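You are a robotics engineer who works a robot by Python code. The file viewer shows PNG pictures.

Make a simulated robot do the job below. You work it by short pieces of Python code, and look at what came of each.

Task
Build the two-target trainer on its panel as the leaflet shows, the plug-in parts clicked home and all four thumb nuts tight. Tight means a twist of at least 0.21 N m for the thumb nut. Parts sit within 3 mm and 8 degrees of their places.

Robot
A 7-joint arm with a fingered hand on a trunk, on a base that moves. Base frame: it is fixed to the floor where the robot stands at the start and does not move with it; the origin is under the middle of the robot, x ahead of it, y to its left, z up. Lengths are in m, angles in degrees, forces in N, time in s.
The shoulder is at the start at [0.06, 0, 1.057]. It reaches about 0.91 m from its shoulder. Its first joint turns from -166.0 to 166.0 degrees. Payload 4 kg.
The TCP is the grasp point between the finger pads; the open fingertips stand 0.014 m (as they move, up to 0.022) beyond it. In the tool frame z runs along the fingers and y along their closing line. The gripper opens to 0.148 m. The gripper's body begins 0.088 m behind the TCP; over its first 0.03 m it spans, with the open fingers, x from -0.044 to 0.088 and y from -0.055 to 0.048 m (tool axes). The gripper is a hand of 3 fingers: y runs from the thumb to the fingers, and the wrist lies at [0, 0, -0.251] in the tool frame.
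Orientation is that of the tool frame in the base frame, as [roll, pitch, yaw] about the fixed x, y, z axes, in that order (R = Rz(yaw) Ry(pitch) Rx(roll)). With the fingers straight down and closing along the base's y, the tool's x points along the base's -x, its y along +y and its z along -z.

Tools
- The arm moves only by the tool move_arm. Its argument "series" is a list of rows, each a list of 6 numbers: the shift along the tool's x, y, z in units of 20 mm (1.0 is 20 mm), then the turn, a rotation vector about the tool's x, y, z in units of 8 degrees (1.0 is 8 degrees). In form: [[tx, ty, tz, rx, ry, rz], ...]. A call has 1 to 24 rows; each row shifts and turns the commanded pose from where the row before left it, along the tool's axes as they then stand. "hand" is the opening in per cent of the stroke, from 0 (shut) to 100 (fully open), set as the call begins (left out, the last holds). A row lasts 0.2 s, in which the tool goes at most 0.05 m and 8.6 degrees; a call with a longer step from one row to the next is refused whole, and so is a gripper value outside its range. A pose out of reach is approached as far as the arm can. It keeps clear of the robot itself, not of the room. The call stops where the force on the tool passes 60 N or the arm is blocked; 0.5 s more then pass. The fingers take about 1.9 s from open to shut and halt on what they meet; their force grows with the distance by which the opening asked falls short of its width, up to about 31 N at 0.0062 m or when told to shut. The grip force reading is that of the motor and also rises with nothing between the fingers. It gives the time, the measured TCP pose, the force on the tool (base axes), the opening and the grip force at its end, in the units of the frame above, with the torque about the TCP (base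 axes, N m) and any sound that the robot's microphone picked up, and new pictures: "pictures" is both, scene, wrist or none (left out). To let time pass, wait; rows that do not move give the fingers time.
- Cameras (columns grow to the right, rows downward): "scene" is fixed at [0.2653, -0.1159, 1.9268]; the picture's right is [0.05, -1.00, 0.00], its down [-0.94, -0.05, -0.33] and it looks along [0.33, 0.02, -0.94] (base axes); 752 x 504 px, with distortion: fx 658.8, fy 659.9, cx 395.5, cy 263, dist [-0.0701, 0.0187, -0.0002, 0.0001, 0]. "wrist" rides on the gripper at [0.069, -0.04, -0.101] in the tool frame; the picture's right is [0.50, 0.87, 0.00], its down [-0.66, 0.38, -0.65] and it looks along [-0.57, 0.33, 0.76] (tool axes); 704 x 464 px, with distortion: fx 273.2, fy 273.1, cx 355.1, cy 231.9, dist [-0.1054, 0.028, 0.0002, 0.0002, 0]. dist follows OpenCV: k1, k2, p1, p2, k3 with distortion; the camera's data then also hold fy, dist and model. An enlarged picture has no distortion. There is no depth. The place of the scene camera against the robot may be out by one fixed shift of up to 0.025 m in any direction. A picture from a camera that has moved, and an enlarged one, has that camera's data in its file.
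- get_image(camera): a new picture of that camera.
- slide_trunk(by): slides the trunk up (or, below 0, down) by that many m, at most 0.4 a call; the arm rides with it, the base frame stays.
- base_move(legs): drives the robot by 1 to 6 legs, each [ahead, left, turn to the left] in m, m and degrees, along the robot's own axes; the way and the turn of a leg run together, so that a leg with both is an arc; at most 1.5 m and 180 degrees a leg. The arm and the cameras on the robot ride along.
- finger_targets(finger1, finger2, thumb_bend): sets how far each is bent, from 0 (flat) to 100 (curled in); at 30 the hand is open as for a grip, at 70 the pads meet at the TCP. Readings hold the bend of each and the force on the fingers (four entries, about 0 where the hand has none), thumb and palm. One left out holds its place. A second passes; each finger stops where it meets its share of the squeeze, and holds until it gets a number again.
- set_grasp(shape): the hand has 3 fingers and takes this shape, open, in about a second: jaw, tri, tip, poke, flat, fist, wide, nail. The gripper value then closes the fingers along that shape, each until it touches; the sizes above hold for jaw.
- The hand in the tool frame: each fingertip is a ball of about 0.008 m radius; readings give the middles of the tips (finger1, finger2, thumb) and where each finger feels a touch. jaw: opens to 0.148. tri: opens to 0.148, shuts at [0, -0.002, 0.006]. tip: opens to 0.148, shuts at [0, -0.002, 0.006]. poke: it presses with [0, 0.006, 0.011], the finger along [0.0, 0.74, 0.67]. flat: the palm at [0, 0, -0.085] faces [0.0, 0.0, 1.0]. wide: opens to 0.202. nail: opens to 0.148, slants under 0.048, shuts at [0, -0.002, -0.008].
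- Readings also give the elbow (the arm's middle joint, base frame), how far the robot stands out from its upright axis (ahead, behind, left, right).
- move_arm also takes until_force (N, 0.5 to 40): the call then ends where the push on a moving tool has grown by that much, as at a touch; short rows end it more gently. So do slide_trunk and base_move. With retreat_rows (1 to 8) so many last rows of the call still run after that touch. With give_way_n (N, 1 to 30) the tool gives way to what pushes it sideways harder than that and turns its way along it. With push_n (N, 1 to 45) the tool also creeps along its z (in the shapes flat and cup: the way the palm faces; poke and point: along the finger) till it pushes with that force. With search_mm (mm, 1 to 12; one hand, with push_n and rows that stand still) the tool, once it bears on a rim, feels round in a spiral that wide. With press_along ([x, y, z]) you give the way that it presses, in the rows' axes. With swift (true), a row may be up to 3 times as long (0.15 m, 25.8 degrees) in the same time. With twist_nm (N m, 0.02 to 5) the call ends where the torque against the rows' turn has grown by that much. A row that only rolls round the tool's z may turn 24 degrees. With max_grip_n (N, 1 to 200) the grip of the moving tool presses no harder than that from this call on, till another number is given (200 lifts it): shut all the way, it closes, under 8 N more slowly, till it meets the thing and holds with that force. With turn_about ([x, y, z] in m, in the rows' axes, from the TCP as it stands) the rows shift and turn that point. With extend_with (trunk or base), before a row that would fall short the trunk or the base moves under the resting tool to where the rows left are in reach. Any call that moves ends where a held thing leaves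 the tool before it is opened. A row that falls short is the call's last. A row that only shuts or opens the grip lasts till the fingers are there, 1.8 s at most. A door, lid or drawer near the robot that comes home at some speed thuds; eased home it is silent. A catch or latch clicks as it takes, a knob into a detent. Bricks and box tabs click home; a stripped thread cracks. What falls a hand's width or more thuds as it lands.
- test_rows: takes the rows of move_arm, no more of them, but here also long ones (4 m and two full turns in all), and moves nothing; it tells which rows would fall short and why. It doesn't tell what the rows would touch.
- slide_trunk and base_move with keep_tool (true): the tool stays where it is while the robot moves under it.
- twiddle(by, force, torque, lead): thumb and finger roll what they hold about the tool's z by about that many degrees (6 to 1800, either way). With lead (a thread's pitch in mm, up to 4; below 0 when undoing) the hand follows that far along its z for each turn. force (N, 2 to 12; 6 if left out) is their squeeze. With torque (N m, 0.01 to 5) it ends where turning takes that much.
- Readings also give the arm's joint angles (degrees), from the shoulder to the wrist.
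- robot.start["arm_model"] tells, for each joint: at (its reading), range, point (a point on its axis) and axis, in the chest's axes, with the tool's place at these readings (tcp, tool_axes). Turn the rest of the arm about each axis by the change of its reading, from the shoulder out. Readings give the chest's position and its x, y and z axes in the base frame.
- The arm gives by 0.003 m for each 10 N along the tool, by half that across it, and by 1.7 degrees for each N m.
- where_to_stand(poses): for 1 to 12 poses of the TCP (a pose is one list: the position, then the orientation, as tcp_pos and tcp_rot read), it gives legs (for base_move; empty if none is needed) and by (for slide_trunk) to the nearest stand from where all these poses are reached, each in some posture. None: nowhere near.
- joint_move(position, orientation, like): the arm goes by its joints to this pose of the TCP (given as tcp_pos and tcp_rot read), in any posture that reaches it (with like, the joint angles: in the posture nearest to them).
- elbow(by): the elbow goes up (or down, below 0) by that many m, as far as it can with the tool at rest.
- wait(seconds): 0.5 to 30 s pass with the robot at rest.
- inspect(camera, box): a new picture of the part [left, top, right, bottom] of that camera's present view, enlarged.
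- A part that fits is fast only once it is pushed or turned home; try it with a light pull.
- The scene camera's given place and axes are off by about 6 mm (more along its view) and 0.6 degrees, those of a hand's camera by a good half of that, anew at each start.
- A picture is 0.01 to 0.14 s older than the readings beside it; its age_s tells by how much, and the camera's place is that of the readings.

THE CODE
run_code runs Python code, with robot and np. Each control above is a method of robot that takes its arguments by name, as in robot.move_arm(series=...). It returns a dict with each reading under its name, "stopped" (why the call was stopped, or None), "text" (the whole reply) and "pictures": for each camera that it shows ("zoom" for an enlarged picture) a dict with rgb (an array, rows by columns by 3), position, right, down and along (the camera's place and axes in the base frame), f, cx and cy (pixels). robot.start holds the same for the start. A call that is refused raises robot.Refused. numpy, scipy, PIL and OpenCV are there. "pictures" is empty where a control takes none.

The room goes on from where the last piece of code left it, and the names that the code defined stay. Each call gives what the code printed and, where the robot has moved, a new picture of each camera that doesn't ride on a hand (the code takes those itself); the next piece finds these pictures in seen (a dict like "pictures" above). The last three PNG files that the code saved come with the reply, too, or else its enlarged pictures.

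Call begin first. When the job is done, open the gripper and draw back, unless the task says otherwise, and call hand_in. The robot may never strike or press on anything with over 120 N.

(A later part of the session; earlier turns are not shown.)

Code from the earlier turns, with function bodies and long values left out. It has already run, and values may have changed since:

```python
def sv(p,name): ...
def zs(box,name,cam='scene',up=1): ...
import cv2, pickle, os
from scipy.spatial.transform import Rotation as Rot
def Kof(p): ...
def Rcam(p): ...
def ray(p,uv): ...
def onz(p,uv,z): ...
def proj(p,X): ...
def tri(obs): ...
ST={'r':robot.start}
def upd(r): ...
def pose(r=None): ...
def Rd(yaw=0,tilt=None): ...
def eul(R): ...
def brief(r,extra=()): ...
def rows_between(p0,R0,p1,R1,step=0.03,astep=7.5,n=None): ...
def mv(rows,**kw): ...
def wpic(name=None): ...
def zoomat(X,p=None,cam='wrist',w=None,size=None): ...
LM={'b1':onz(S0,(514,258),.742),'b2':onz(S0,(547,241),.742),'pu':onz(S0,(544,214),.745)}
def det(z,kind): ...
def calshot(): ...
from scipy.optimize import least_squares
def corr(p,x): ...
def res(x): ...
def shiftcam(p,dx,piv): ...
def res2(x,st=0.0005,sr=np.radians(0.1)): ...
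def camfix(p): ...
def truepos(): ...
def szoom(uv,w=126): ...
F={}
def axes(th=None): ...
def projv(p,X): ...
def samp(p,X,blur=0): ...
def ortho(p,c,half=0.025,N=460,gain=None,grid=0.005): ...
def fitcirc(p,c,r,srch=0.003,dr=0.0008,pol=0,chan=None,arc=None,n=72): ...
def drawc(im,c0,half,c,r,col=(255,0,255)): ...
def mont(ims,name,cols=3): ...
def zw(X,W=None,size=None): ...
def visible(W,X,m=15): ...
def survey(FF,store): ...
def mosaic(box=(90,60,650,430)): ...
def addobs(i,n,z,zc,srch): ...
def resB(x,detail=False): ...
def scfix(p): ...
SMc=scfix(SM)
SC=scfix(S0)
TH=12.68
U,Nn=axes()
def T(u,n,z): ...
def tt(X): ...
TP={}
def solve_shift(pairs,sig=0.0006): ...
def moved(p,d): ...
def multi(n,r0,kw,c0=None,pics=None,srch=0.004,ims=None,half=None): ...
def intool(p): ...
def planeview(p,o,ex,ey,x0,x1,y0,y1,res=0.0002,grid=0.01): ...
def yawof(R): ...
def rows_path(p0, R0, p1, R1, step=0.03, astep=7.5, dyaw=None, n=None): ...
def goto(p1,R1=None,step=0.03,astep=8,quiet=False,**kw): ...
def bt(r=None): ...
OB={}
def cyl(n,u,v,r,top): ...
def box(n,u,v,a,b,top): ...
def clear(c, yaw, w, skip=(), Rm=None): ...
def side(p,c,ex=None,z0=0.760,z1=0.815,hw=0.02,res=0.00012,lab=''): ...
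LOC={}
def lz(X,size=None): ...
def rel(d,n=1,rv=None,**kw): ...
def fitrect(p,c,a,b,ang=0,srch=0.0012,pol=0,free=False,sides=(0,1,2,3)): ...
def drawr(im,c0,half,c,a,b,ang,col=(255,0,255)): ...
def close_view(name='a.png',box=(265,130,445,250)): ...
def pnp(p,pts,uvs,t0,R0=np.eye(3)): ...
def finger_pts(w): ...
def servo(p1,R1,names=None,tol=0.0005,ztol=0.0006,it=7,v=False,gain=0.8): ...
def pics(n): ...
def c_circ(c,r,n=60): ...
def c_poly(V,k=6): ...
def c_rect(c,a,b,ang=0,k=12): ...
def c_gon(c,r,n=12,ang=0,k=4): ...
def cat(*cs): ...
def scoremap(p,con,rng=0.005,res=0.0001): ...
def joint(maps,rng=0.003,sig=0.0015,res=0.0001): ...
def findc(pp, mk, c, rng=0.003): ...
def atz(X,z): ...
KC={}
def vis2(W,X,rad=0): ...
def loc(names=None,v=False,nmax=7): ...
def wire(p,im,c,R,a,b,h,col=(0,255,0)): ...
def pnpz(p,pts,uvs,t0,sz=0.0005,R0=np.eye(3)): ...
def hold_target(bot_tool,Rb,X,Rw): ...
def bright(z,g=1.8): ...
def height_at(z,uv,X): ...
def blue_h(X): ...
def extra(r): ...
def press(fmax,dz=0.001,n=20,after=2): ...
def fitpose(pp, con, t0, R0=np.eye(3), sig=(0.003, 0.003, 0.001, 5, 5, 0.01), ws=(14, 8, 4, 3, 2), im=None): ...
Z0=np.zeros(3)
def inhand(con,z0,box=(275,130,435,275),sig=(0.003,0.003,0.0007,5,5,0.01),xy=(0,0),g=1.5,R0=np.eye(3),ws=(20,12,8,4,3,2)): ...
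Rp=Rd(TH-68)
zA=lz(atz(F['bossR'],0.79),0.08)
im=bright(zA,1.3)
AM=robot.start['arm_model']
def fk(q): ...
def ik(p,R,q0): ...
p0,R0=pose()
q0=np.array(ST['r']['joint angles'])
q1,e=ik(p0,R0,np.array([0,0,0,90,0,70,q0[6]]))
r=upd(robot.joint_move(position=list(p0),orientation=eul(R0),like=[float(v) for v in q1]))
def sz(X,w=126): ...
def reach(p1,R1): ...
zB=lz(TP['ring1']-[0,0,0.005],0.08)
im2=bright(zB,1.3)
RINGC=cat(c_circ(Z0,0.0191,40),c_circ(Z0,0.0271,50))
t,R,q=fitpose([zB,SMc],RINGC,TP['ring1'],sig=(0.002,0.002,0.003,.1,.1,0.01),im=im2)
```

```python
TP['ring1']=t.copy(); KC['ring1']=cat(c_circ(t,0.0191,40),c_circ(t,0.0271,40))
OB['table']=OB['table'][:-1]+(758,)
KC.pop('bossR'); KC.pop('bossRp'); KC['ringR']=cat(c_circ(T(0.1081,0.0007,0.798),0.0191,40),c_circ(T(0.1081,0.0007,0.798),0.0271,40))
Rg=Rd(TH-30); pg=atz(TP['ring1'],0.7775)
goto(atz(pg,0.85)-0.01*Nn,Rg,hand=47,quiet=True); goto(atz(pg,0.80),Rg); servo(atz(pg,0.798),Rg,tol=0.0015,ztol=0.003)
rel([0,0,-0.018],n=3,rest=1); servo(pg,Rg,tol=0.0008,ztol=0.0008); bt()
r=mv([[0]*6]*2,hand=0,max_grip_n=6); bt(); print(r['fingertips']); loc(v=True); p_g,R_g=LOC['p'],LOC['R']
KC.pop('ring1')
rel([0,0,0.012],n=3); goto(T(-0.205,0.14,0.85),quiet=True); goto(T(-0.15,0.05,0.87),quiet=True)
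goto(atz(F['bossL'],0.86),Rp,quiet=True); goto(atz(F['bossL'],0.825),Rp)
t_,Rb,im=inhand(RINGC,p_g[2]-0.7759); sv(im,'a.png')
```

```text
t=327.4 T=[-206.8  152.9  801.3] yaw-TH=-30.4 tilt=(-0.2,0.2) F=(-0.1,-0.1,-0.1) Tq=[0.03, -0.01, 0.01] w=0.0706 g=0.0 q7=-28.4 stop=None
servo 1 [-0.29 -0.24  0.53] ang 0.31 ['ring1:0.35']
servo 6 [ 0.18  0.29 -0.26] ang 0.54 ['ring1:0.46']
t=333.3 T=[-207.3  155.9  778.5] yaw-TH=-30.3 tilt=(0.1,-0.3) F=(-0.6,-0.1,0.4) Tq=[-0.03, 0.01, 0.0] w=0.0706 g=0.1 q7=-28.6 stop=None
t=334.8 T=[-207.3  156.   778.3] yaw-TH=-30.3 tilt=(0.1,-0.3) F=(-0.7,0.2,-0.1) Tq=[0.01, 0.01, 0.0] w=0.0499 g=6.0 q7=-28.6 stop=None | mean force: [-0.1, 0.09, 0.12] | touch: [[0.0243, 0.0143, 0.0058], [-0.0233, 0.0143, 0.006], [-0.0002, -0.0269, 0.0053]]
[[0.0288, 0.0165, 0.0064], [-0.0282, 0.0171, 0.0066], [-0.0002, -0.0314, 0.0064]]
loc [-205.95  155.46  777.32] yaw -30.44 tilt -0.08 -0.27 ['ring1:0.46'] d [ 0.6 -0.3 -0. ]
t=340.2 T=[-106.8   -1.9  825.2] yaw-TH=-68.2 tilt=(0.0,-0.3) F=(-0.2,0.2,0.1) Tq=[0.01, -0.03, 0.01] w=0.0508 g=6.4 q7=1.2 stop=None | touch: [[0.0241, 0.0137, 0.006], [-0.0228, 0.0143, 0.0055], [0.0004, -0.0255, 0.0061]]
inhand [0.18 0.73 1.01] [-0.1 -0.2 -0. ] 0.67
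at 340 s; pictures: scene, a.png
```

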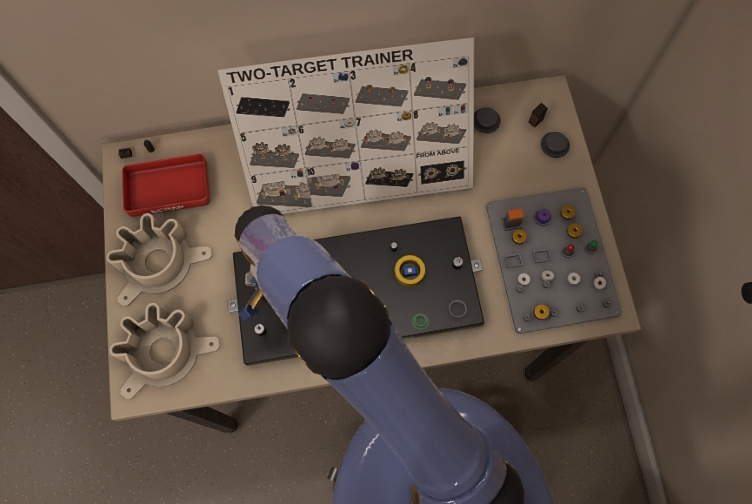

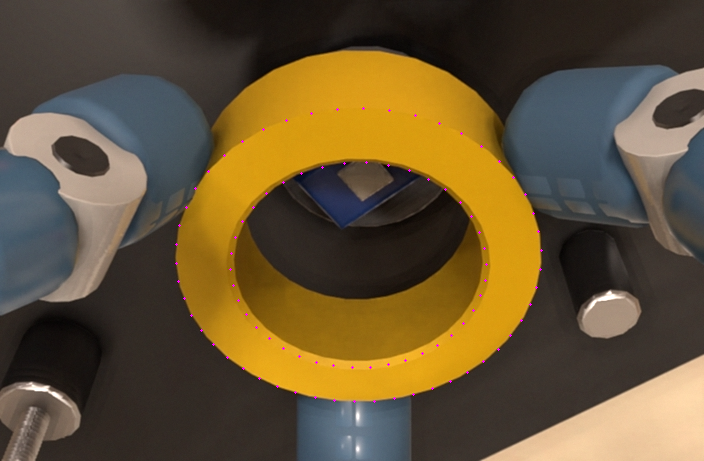

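```python
cb=t_+[0,0,0.018]
p1=atz(F['bossL'],0.7885)-Rp@cb
rel([0,0,-0.015],n=2); servo(p1,Rp,tol=0.0005,ztol=0.0015)
r=rel([0,0,-0.012],n=12,until_force=3); bt(); p,R=loc(v=True); print('bottom',tt(p+R@cb)*1000)
if (p+R@cb)[2]<0.782:
    mv([[0]*6]*2,hand=47); rel([0,0,0.03],n=2,rest=1); KC.pop('bossL'); KC.pop('bossLp'); loc(v=True)
    zA=lz(atz(F['bossL'],0.79),0.08); im=bright(zA,1.3)
    t,R,q=fitpose([zA],RINGC,atz(F['bossL'],0.798),sig=(0.001,0.001,0.001,3,3,0.01),im=im); print(tt(t)*1000,Rot.from_matrix(R).as_rotvec(degrees=True),q); sv(im,'a.png')
    KC['ringL']=cat(c_circ(t,0.0191,40),c_circ(t,0.0271,40))
```

```text
servo 1 [-0.17  0.06  0.01] ang 0.43 ['sockR:0.78', 'blueL:0.51', 'red:0.56', 'bossL:0.23', 'pinL:0.70', 'rect:0.75', 'st2:0.36', 'sp2:0.41']
t=344.6 T=[-108.6   -0.6  798.1] yaw-TH=-68.2 tilt=(-0.1,-0.3) F=(1.0,-0.3,0.9) Tq=[0.06, -0.02, -0.02] w=0.051 g=6.0 q7=0.9 stop=stopped in row 12: the force on the tool changed by as much as was asked; the commanded pose now lies on the row's line, as far along as the tool got | touch: [[0.0241, 0.0128, 0.0054], [-0.0233, 0.0141, 0.005], [-0.0003, -0.0264, 0.0052]] | stopped in row 12: the force on the tool changed by as much as was asked; the commanded pose now lies on the row's line, as far along as the tool got
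loc [-108.33   -0.36  798.74] yaw -68.19 tilt -0.09 -0.24 ['sockR:0.80', 'blueL:0.47', 'red:0.55', 'bossL:0.28', 'pinL:0.63', 'rect:0.72', 'st2:0.47', 'sp2:0.45', 'st3:0.46'] d [-0.4  1.4  0.1]
bottom [-108.7952    0.1733  779.734 ]
loc [-108.39   -1.29  828.76] yaw -68.28 tilt -0.13 -0.31 ['sp1:0.15', 'sockR:0.76', 'blueL:0.55', 'red:0.69', 'pinL:0.69', 'rect:0.66', 'st2:0.46', 'sp2:0.57'] d [-0.1  0.7  0.7]
[-108.5458    0.2184  798.0466] [0.1314 0.1693 0.    ] 0.6777777777777778
at 347 s; pictures: scene, a.png
```

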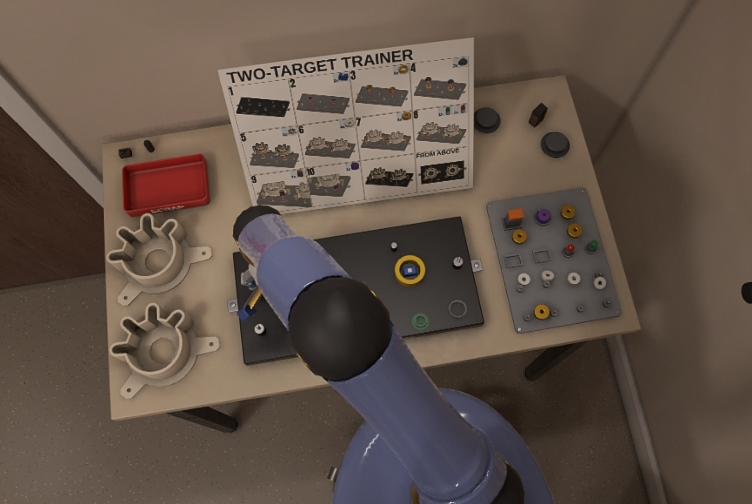

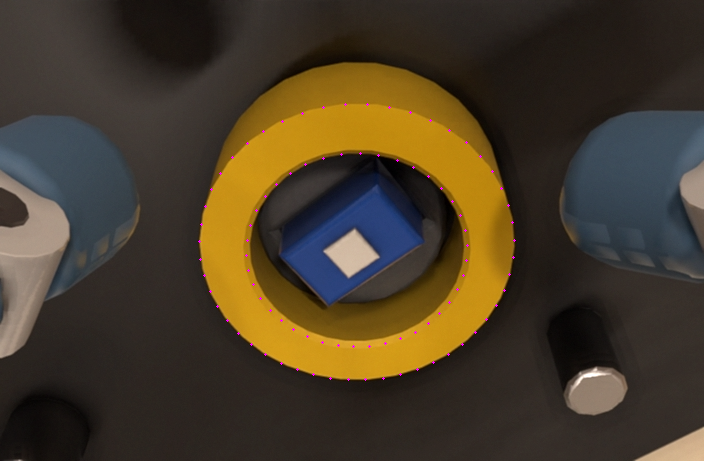

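```python
cyl('ringL',-108.5,0.2,27,798); cyl('ringR',108.1,0.7,27,798)
def dirv(az): return np.cos(np.radians(az))*U+np.sin(np.radians(az))*Nn
def Rtilt(yaw,az,tau):
    ax=np.cross([0,0,-1.],dirv(az)); return Rot.from_rotvec(ax*np.radians(tau)).as_matrix()@Rd(TH+yaw)
goto(atz(F['bossL'],0.89),quiet=True); goto(T(0.2,0.0,0.91),Rd(TH-58),hand=0,max_grip_n=10,quiet=True); goto(T(0.38,0.12,0.89),Rd(TH-58))
R2=Rtilt(-58,62,18); pc=atz(TP['cap2'],0.7927)-0.004*dirv(62)
print(reach(pc,R2))
goto(pc+[0,0,0.05],R2); goto(pc+[0,0,0.008],R2); print(ST['r']['joint angles']); loc(v=True)
sv(LOC['W'],'a.png')
```

```text
t=352.8 T=[373.  118.5 890.2] yaw-TH=-57.9 tilt=(-0.1,0.1) F=(0.4,0.0,-0.3) Tq=[-0.02, -0.03, 0.02] w=0.0 g=10.5 q7=-66.2 stop=None
every row is in reach
t=354.2 T=[447.2 219.  845.1] yaw-TH=-59.1 tilt=(8.6,15.6) F=(-0.0,-0.9,0.8) Tq=[-0.02, 0.01, -0.02] w=0.0 g=10.0 q7=-67.8 stop=None
t=355.0 T=[439.1 219.1 799.7] yaw-TH=-59.2 tilt=(8.3,15.8) F=(0.8,0.4,0.4) Tq=[0.03, 0.01, 0.02] w=0.0 g=10.3 q7=-68.1 stop=None
[22.0, 63.1, -11.5, 59.4, 15.2, 40.5, -68.1]
loc [440.57 219.11 798.96] yaw -59.22 tilt 8.30 15.90 ['cap2:0.38', 'cap1:0.42'] d [-0.2  0.8 -0.7]
at 355 s; pictures: scene, a.png
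```

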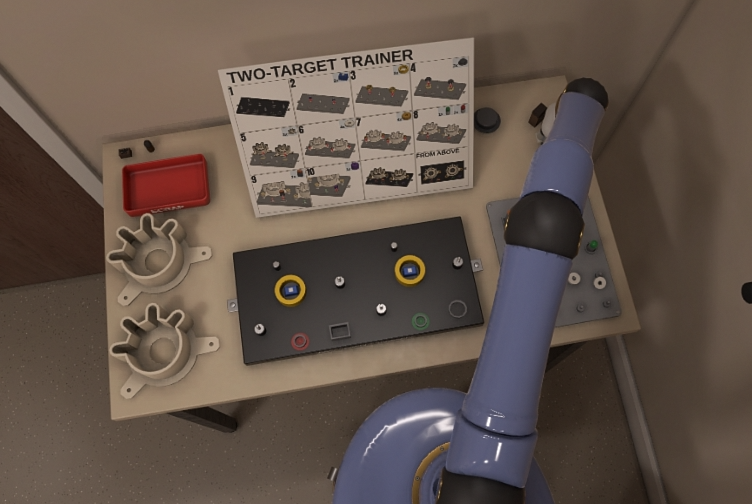

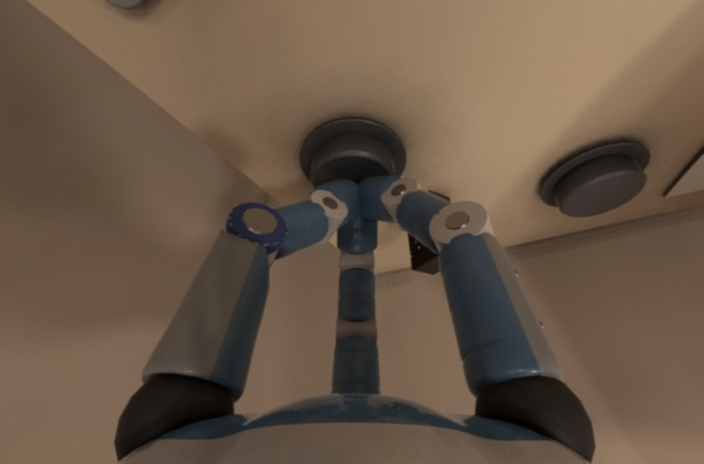

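```python
r=rel([0,0,-0.01],n=10,until_force=2); bt()
i1=wpic()['rgb']
dn=[float(v) for v in pose()[1].T@[0,0,-1.]]
r=rel(-0.02*dirv(55),n=6,push_n=2.5,press_along=dn); bt()
i2=wpic()['rgb']; mont([i1,i2],'a.png')
```

```text
t=357.4 T=[440.5 218.9 795.1] yaw-TH=-59.2 tilt=(8.3,15.8) F=(0.1,0.5,0.4) Tq=[-0.01, 0.0, -0.03] w=0.0 g=10.2 q7=-68.2 stop=stopped in row 10: the force on the tool changed by as much as was asked; the commanded pose now lies on the row's line, as far along as the tool got | stopped in row 10: the force on the tool changed by as much as was asked; the commanded pose now lies on the row's line, as far along as the tool got
t=359.1 T=[428.3 200.8 794.8] yaw-TH=-59.2 tilt=(8.3,15.8) F=(0.1,0.5,1.8) Tq=[0.01, -0.04, 0.03] w=0.0 g=9.9 q7=-69.0 stop=None
at 359 s; pictures: scene, a.png
```

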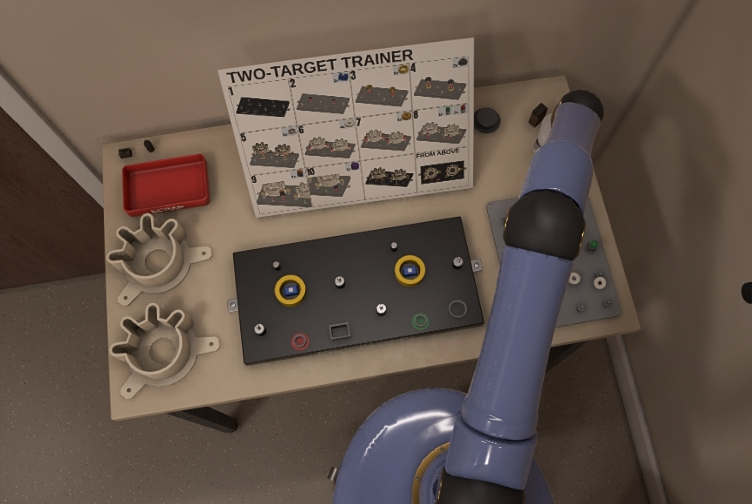

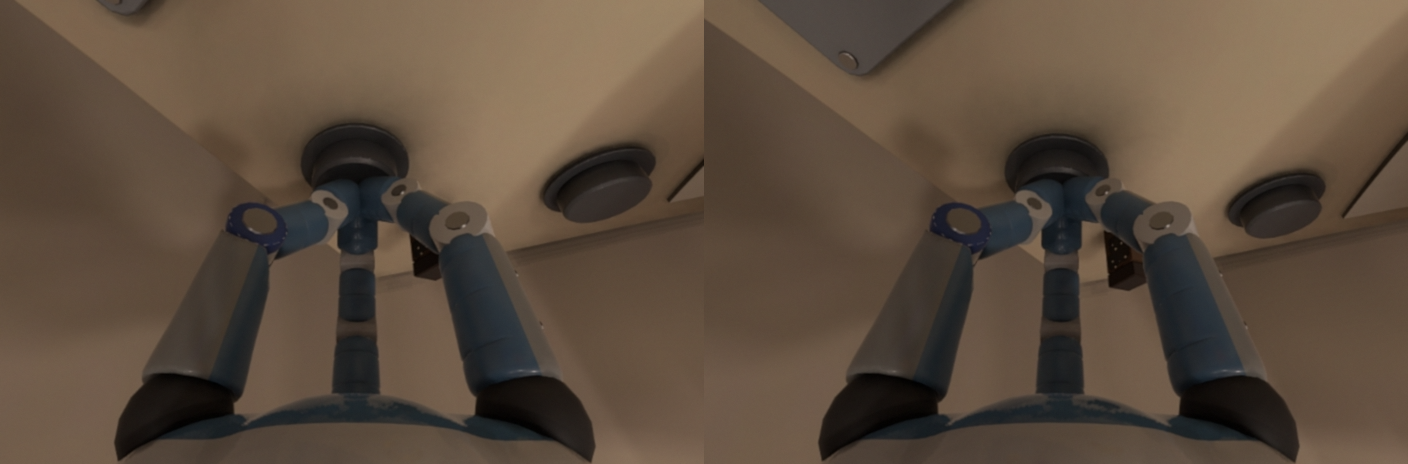

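```python
KC.pop('cap2')
r=rel(-0.022*dirv(55),n=7,push_n=3,press_along=dn); bt(); i1=wpic()['rgb']
r=rel(-0.022*dirv(55),n=7,push_n=3,press_along=dn); bt(); i2=wpic()['rgb']
pe=pose()[0]; rel([0,0,0.04],n=3)
goto(atz(pe,0.85),Rd(TH-30),hand=45); robot.wait(seconds=1.0)
KC['pu']=c_circ(LM['pu'],0.003,24)
for n,uv in (('scrBR',(1209.5,328)),('scrBL',(983,364))):
    X=onz(SMc,np.array(uv)*2.5,0.7645); c,r1,q=fitcirc(SMc,X,0.0028,dr=0.0003); print(tt(c)*1000,r1,q); KC[n]=c_circ(c,0.0028,24)
loc(v=True); mont([i1,i2,LOC['W']['rgb']],'a.png',cols=2)
```

```text
t=361.0 T=[414.4 184.3 793.2] yaw-TH=-59.2 tilt=(8.3,15.8) F=(-0.1,-0.5,0.4) Tq=[-0.02, -0.02, -0.02] w=0.0 g=9.9 q7=-69.5 stop=None
t=362.9 T=[400.8 165.1 786.2] yaw-TH=-59.2 tilt=(8.3,15.8) F=(0.2,-0.7,0.6) Tq=[0.04, -0.01, 0.01] w=0.0 g=10.0 q7=-70.1 stop=None
t=365.4 T=[402.3 166.7 849.2] yaw-TH=-30.2 tilt=(0.2,-0.3) F=(0.6,0.5,0.0) Tq=[0.01, 0.01, 0.01] w=0.0663 g=0.1 q7=-88.9 stop=None
[471.9005 114.1661 764.5   ] 0.00398226157786445 0.5416666666666666
[285.1425 113.9019 764.5   ] 0.003317865986368547 0.6527777777777778
loc [403.02 169.19 848.83] yaw -30.36 tilt 0.23 -0.19 ['scrBR:0.48', 'scrBL:0.75', 'cap1:0.23'] d [1.1 0.2 0.5]
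at 366 s; pictures: scene, a.png
```

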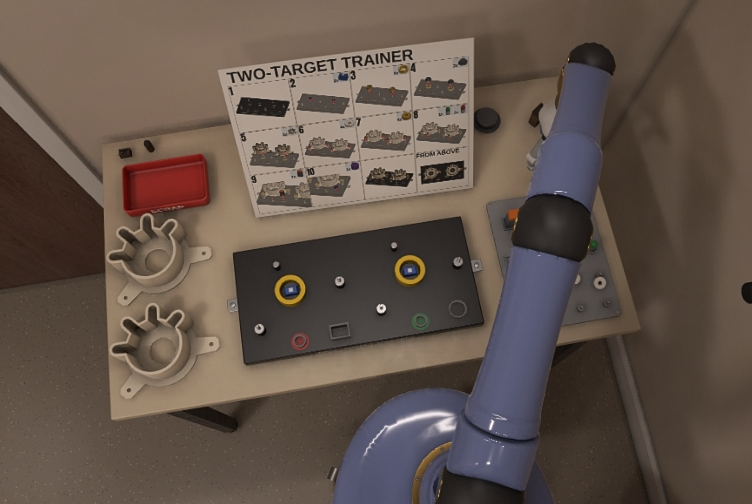

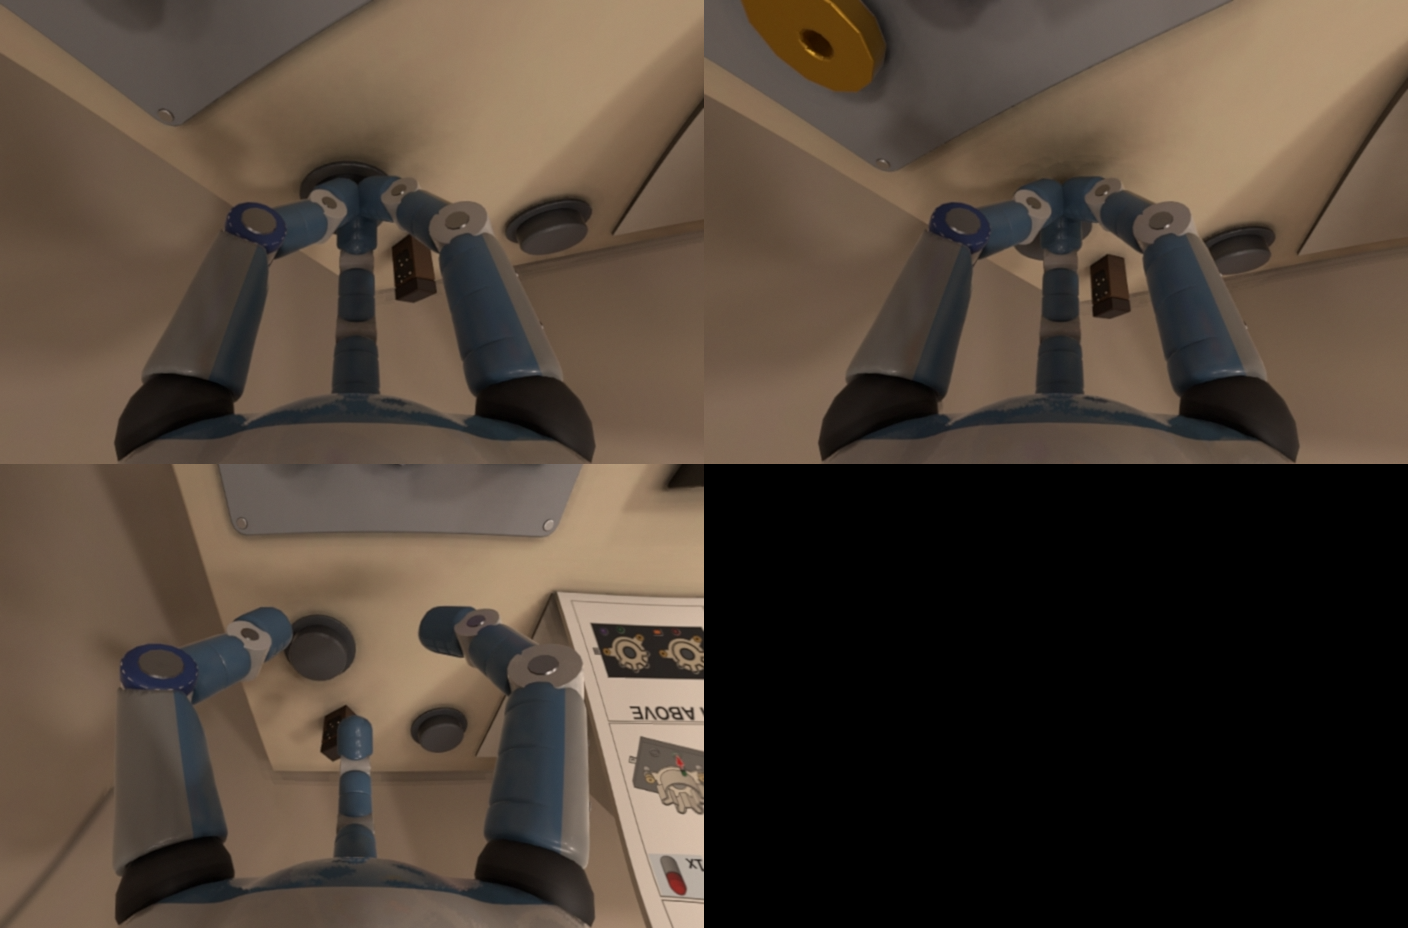

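```python
CAPC=cat(c_circ([0,0,0.0],0.0215,40),c_circ([0,0,-0.0134],0.029,50))
def findcap(c0,name='a.png'):
    z=lz(atz(c0,0.77),0.09); im=bright(z,1.4)
    t,R,q=fitpose(z,CAPC,atz(c0,0.776),sig=(0.005,0.005,0.0003,.1,.1,0.01),ws=(25,14,8,4,3,2),im=im); print('cap',tt(t)*1000,q); sv(im,name); return t
c=findcap(onz(LOC['Wc'],(323,190),0.776)); TP['cap2']=c
print(np.linalg.norm(tt(c)[:2]*1000-[116.6,-389]))
pg=atz(c,0.781)-0.034*dirv(75); Rg=Rd(TH+75-120); print(reach(pg,Rg),np.linalg.norm(tt(pg)[:2]*1000-[116.6,-389]))
cyl('burnt',418,281,17,805)
print([clear(tt(pg)*1000,-45,w) for w in (120,100,80,60)])
```

```text
cap [432.0713 203.649  776.023 ] 0.6777777777777778
671.382853569916
every row is in reach 638.3038468828429
[(2.1, 'tray'), (6.5, 'tray'), (6.8, 'table'), (6.8, 'table')]
at 366 s; pictures: scene, a.png
```

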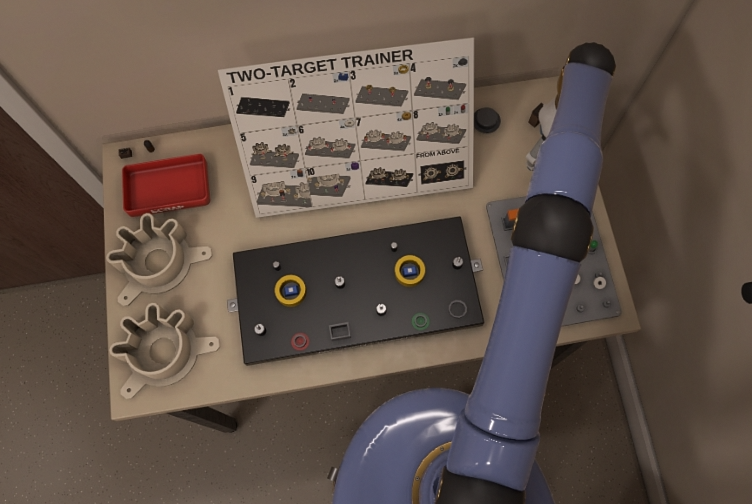

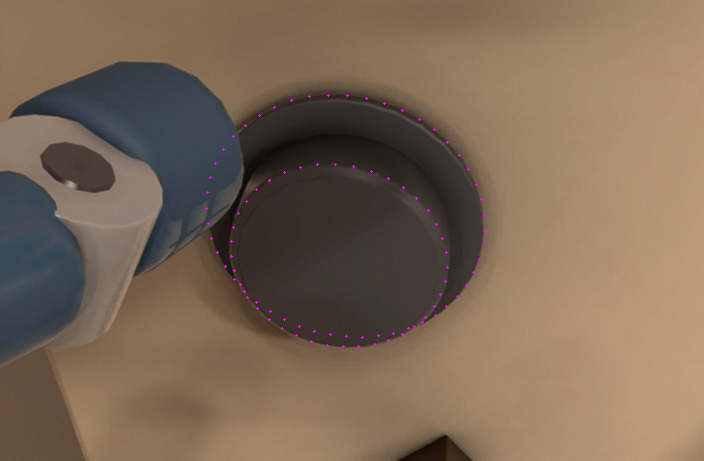

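```python
KC['cap2']=(CAPC[0][40:]+c,CAPC[1][40:])
pg=atz(c,0.7808)-0.030*dirv(75)
goto(atz(pg,0.83),Rg,hand=78,quiet=True); mv([[0]*6]*2); goto(atz(pg,0.802),Rg); servo(atz(pg,0.80),Rg,tol=0.0012,ztol=0.002)
rel([0,0,-0.017],n=4,until_force=3); servo(pg,Rg,tol=0.001,ztol=0.0007); bt()
ims=[wpic()['rgb']]
for h in (66,54,42):
    r=mv([[0]*6]*2,hand=h,max_grip_n=6); print(r['fingertips'],r['finger forces']); ims.append(wpic()['rgb'])
mont(ims,'a.png',cols=2)
```

```text
t=368.5 T=[427.3 177.7 799.6] yaw-TH=-45.1 tilt=(-0.2,0.1) F=(0.0,-0.3,-0.7) Tq=[0.03, -0.02, 0.03] w=0.1144 g=0.0 q7=-76.5 stop=None
servo 1 [-0.8   0.12 -0.11] ang 0.34 ['scrBR:0.42', 'cap2:0.33', 'cap1:0.20']
servo 4 [-0.01 -0.94  0.51] ang 0.19 ['scrBR:0.49', 'cap2:0.27', 'cap1:0.21']
t=372.6 T=[422.6 174.3 780.7] yaw-TH=-45.1 tilt=(-0.2,0.1) F=(-0.9,-0.4,0.1) Tq=[0.0, -0.02, 0.0] w=0.1144 g=0.1 q7=-76.3 stop=None
[[0.0485, 0.0279, 0.0064], [-0.0492, 0.0284, 0.0059], [0.0002, -0.057, 0.0053]] [0.0, 0.0, 0.0, 0.0, 0.0, 0.1]
[[0.0405, 0.0226, 0.0061], [-0.0413, 0.0241, 0.0059], [-0.0003, -0.0486, 0.0064]] [0.0, 0.0, 0.1, 0.0, 0.1, 0.1]
[[0.0349, 0.0193, 0.0064], [-0.0343, 0.0186, 0.0061], [0.0001, -0.0393, 0.0061]] [0.0, 0.0, 0.0, 0.0, 0.0, 0.1]
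at 377 s; pictures: scene, a.png
```

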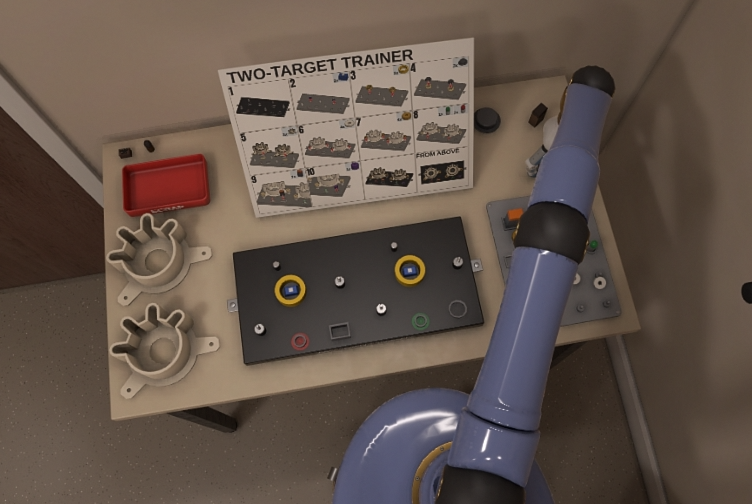

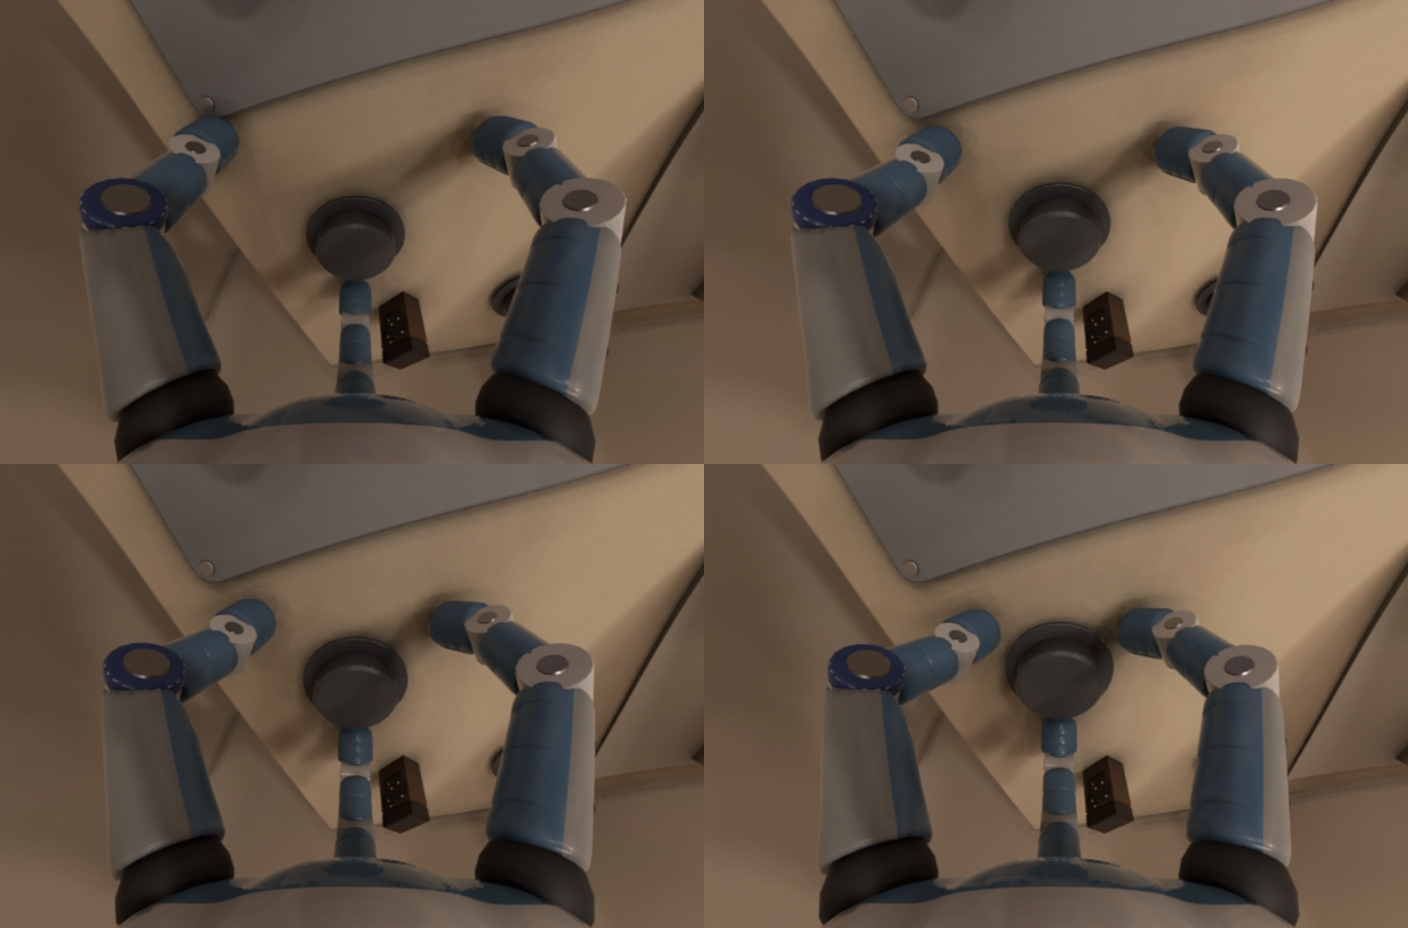

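```python
KC.pop('cap2')
servo(atz(pg,0.7795),Rg,tol=0.002,ztol=0.0005)
r=mv([[0]*6]*2,hand=0,max_grip_n=6); bt(); print(r['fingertips']); loc(v=True); p_g=LOC['p']
CAPT=cat(c_circ([0,0,0.0],0.0215,40),c_circ([0,0,0.0134],0.029,50))
t_,Rb,i1=inhand(CAPT,p_g[2]-0.776)
rel([0,0,0.012],n=3); goto(T(0.40,0.14,0.87),quiet=True); goto(T(0.3,0.02,0.89),quiet=True)
goto(atz(F['bossR'],0.88),Rp,quiet=True); goto(atz(F['bossR'],0.835),Rp)
t_,Rb,i2=inhand(CAPT,p_g[2]-0.776); mont([i1,i2],'a.png')
```

```text
servo 1 [ 1.01  0.73 -0.41] ang 0.33 ['scrBR:0.43']
t=379.2 T=[422.6 172.7 778.7] yaw-TH=-45.1 tilt=(-0.2,0.2) F=(0.0,-0.4,0.0) Tq=[0.02, -0.03, 0.0] w=0.0415 g=6.2 q7=-76.5 stop=None | mean force: [0.0, 0.08, 0.5] | touch: [[0.0203, 0.0102, 0.0073], [-0.0222, 0.0123, 0.0063], [-0.0007, -0.0218, 0.0059]]
[[0.0225, 0.0131, 0.0056], [-0.0262, 0.0156, 0.0051], [0.0, -0.0257, 0.0054]]
loc [423.75 174.16 779.55] yaw -45.08 tilt -0.32 0.15 ['scrBR:0.42'] d [ 1.3 -0.7  0.6]
inhand [-1.99  1.3   4.11] [ 0.4 -0.5 -0. ] 0.57
t=381.9 p=[0.8189, -0.3939, 0.8684] rot=[179.8, -0.1, 147.6] F=[0.5, 0.3, -1.0] T=[0.0, 0.0, -0.02] w=0.0239 g=0.1 stop=stopped in row 1: the held thing left the tool; the commanded pose is now the measured one
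Traceback (most recent call last):
  File "code71", line 7, in <module>
    rel([0,0,0.012],n=3); goto(T(0.40,0.14,0.87),quiet=True); goto(T(0.3,0.02,0.89),quiet=True)
                                                              ~~~~^^^^^^^^^^^^^^^^^^^^^^^^^^^^^
  File "code28", line 25, in goto
    raise RuntimeError('stopped')
RuntimeError: stopped
at 382 s; pictures: scene, 1426_zoom.png, 1427_zoom.png, 1428_zoom.png
```

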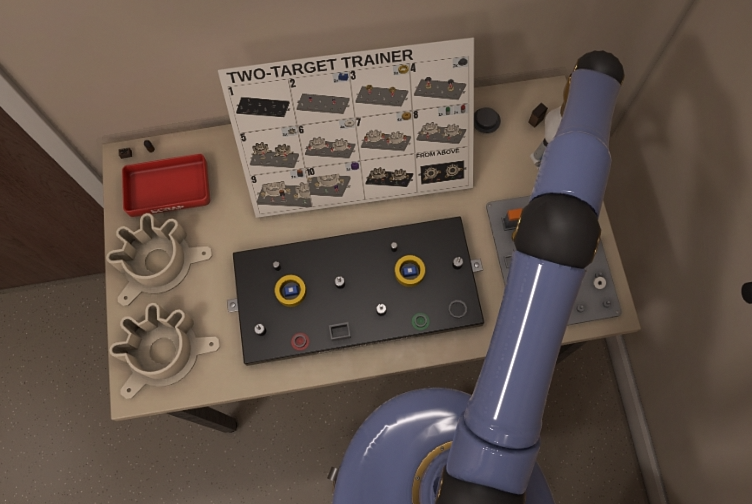

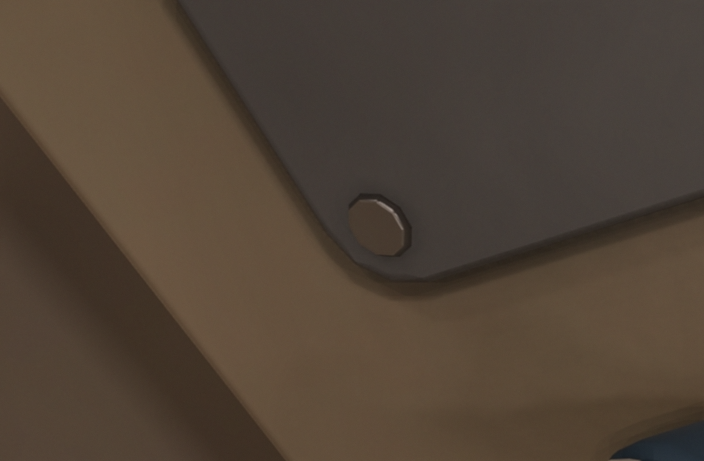

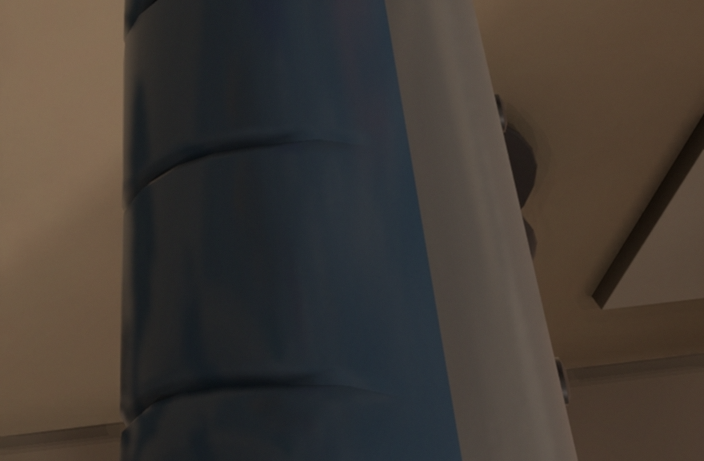

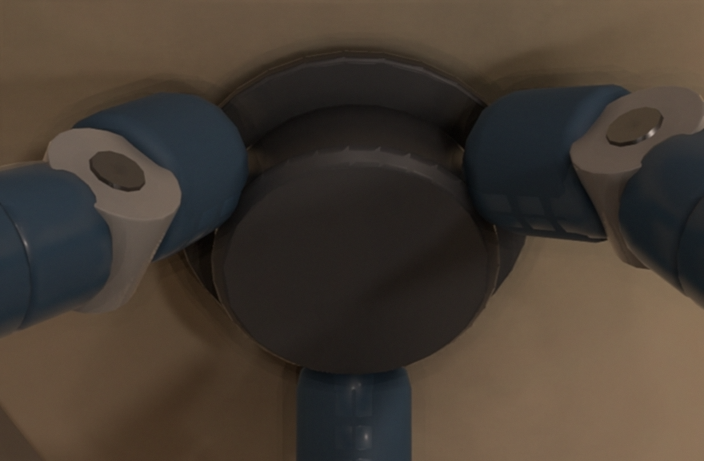

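```python
print(ST['r']['text'][:200])
r=mv([[0]*6]*2,hand=100); print(extra(r)); loc(v=True); sv(LOC['W'],'a.png'); sv(i1,'b.png')
```

```text
t: 381.9
tcp_pos: [0.8189, -0.3939, 0.8684]
tcp_rot: [179.8, -0.1, 147.6]
force: [0.5, 0.3, -1.0]
torque: [0.0, 0.0, -0.02]
width: 0.0239
gripper_force: 0.1
shape: tip
bend: [64.0, 63.0, 64.0]
finger 
[]
loc [398.56 141.09 868.25] yaw -45.11 tilt -0.20 0.16 ['pu:0.71', 'scrBL:0.45', 'scrBR:0.23', 'cap1:0.40'] d [-0.3 -0.8  0.1]
at 385 s; pictures: scene, a.png, b.png
```

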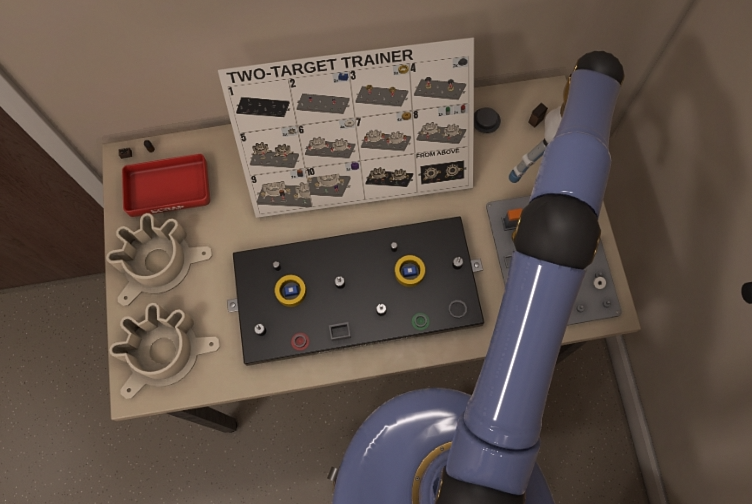

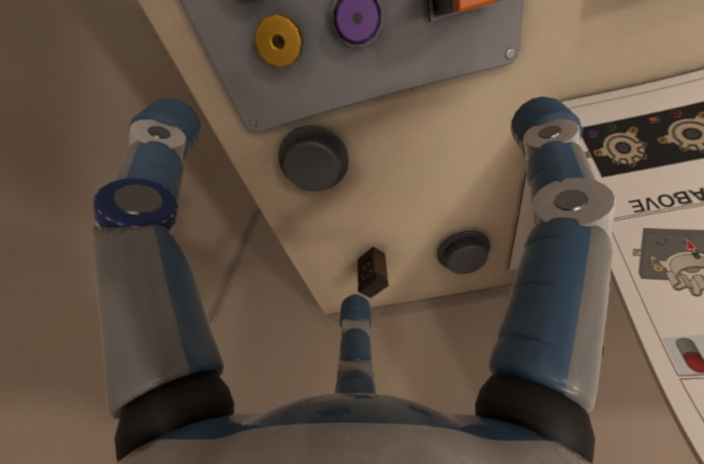

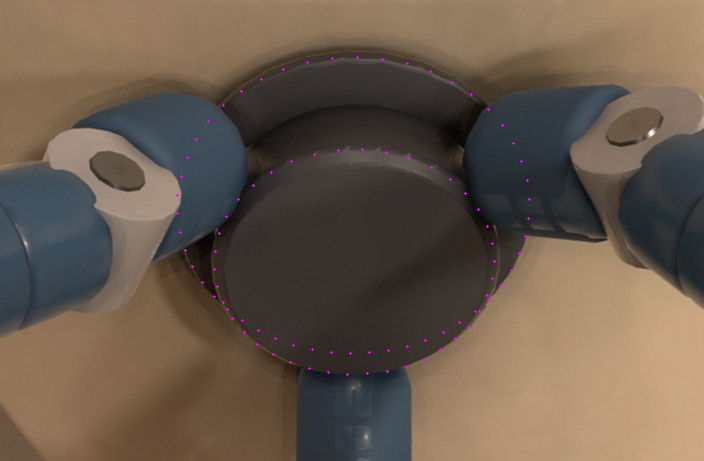

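```python
CAPC=cat(c_circ([0,0,0.0],0.022,40),c_circ([0,0,-0.013],0.029,50))
c=findcap(onz(LOC['Wc'],(314,165),0.777),'b.png'); TP['cap2']=c; KC['cap2']=(CAPC[0][40:]+c,CAPC[1][40:])
pg=atz(c,0.779); Rg=Rd(TH-45); print(reach(pg,Rg),[clear(tt(pg)*1000,-45,w) for w in (64,44)])
goto(atz(pg,0.84),Rg,hand=42,quiet=True); mv([[0]*6]*2); goto(atz(pg,0.80),Rg); servo(atz(pg,0.799),Rg,tol=0.001,ztol=0.002)
rel([0,0,-0.017],n=4); servo(pg,Rg,tol=0.0006,ztol=0.0005); KC.pop('cap2')
r=mv([[0]*6]*2,hand=0,max_grip_n=10); bt(); print(r['fingertips'],r['finger forces']); loc(v=True); p_g=LOC['p']
ims=[bright(close_view(None,(275,140,435,260)))]
rel([0,0,0.008],n=4)
for k in range(3):
    r=upd(robot.wait(seconds=1.5)); bt(); print(r['fingertips'],r['finger forces']); ims.append(bright(close_view(None,(275,140,435,260))))
mont(ims,'a.png',cols=2)
```

```text
cap [437.7782 155.2027 775.4124] 0.7777777777777778
every row is in reach [(3.0, 'tray'), (4.8, 'table')]
t=387.5 T=[440.3 156.9 800.2] yaw-TH=-45.1 tilt=(0.1,-0.1) F=(0.7,0.1,0.8) Tq=[-0.02, 0.01, 0.01] w=0.0621 g=0.2 q7=-78.1 stop=None
servo 2 [ 0.68 -0.55  0.55] ang 0.23 ['scrBR:0.47', 'cap2:0.34', 'scrBL:0.33']
servo 6 [ 0.43  0.39 -1.02] ang 0.21 ['scrBR:0.41', 'cap2:0.34']
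t=396.3 T=[435.8 153.5 780.7] yaw-TH=-45.0 tilt=(0.1,-0.2) F=(-0.7,-0.5,0.1) Tq=[-0.03, 0.02, 0.0] w=0.0387 g=7.0 q7=-78.0 stop=None | mean force: [-0.1, -0.24, 0.07] | touch: [[0.0192, 0.0109, 0.006], [-0.0196, 0.0122, 0.0063], [0.0, -0.0204, 0.0062]]
[[0.0234, 0.0144, 0.0067], [-0.0256, 0.0147, 0.006], [0.0, -0.0262, 0.0062]] [6.1, 6.2, 0.0, 0.1, 6.2, 0.0]
loc [437.23 154.88 779.95] yaw -45.03 tilt 0.17 -0.13 ['scrBR:0.41'] d [ 0.2  0.3 -0.2]
t=398.9 T=[436.2 153.6 789.2] yaw-TH=-45.0 tilt=(0.1,-0.2) F=(-0.6,0.0,0.7) Tq=[0.01, 0.01, 0.0] w=0.0385 g=7.3 q7=-78.0 stop=None | mean force: [-0.12, 0.3, -0.09] | touch: [[0.0191, 0.0106, 0.0063], [-0.0193, 0.0126, 0.0055], [0.0003, -0.0205, 0.0064]]
[[0.0234, 0.0144, 0.0067], [-0.0256, 0.0147, 0.006], [0.0, -0.0262, 0.0062]] [6.0, 6.2, 0.0, 0.0, 6.1, 0.0]
t=400.4 T=[436.2 153.6 789.2] yaw-TH=-45.0 tilt=(0.1,-0.2) F=(0.7,0.9,-0.8) Tq=[-0.04, -0.01, 0.02] w=0.0388 g=6.5 q7=-78.0 stop=None | mean force: [-0.02, -0.01, -0.24] | touch: [[0.019, 0.0118, 0.0059], [-0.0193, 0.0123, 0.0056], [0.0, -0.02, 0.0062]]
[[0.0234, 0.0144, 0.0067], [-0.0256, 0.0147, 0.006], [0.0, -0.0262, 0.0062]] [6.0, 6.6, 0.1, 0.1, 6.3, 0.0]
t=401.9 T=[436.2 153.6 789.2] yaw-TH=-45.0 tilt=(0.1,-0.2) F=(0.5,0.4,0.2) Tq=[0.02, -0.03, 0.0] w=0.0388 g=6.9 q7=-78.0 stop=None | mean force: [0.04, -0.04, -0.28] | touch: [[0.0192, 0.0118, 0.0059], [-0.0197, 0.011, 0.0062], [0.0004, -0.0204, 0.0062]]
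[[0.0234, 0.0144, 0.0067], [-0.0256, 0.0147, 0.006], [0.0, -0.0262, 0.0062]] [6.0, 6.6, 0.0, 0.0, 6.2, 0.0]
at 402 s; pictures: scene, b.png, a.png
```

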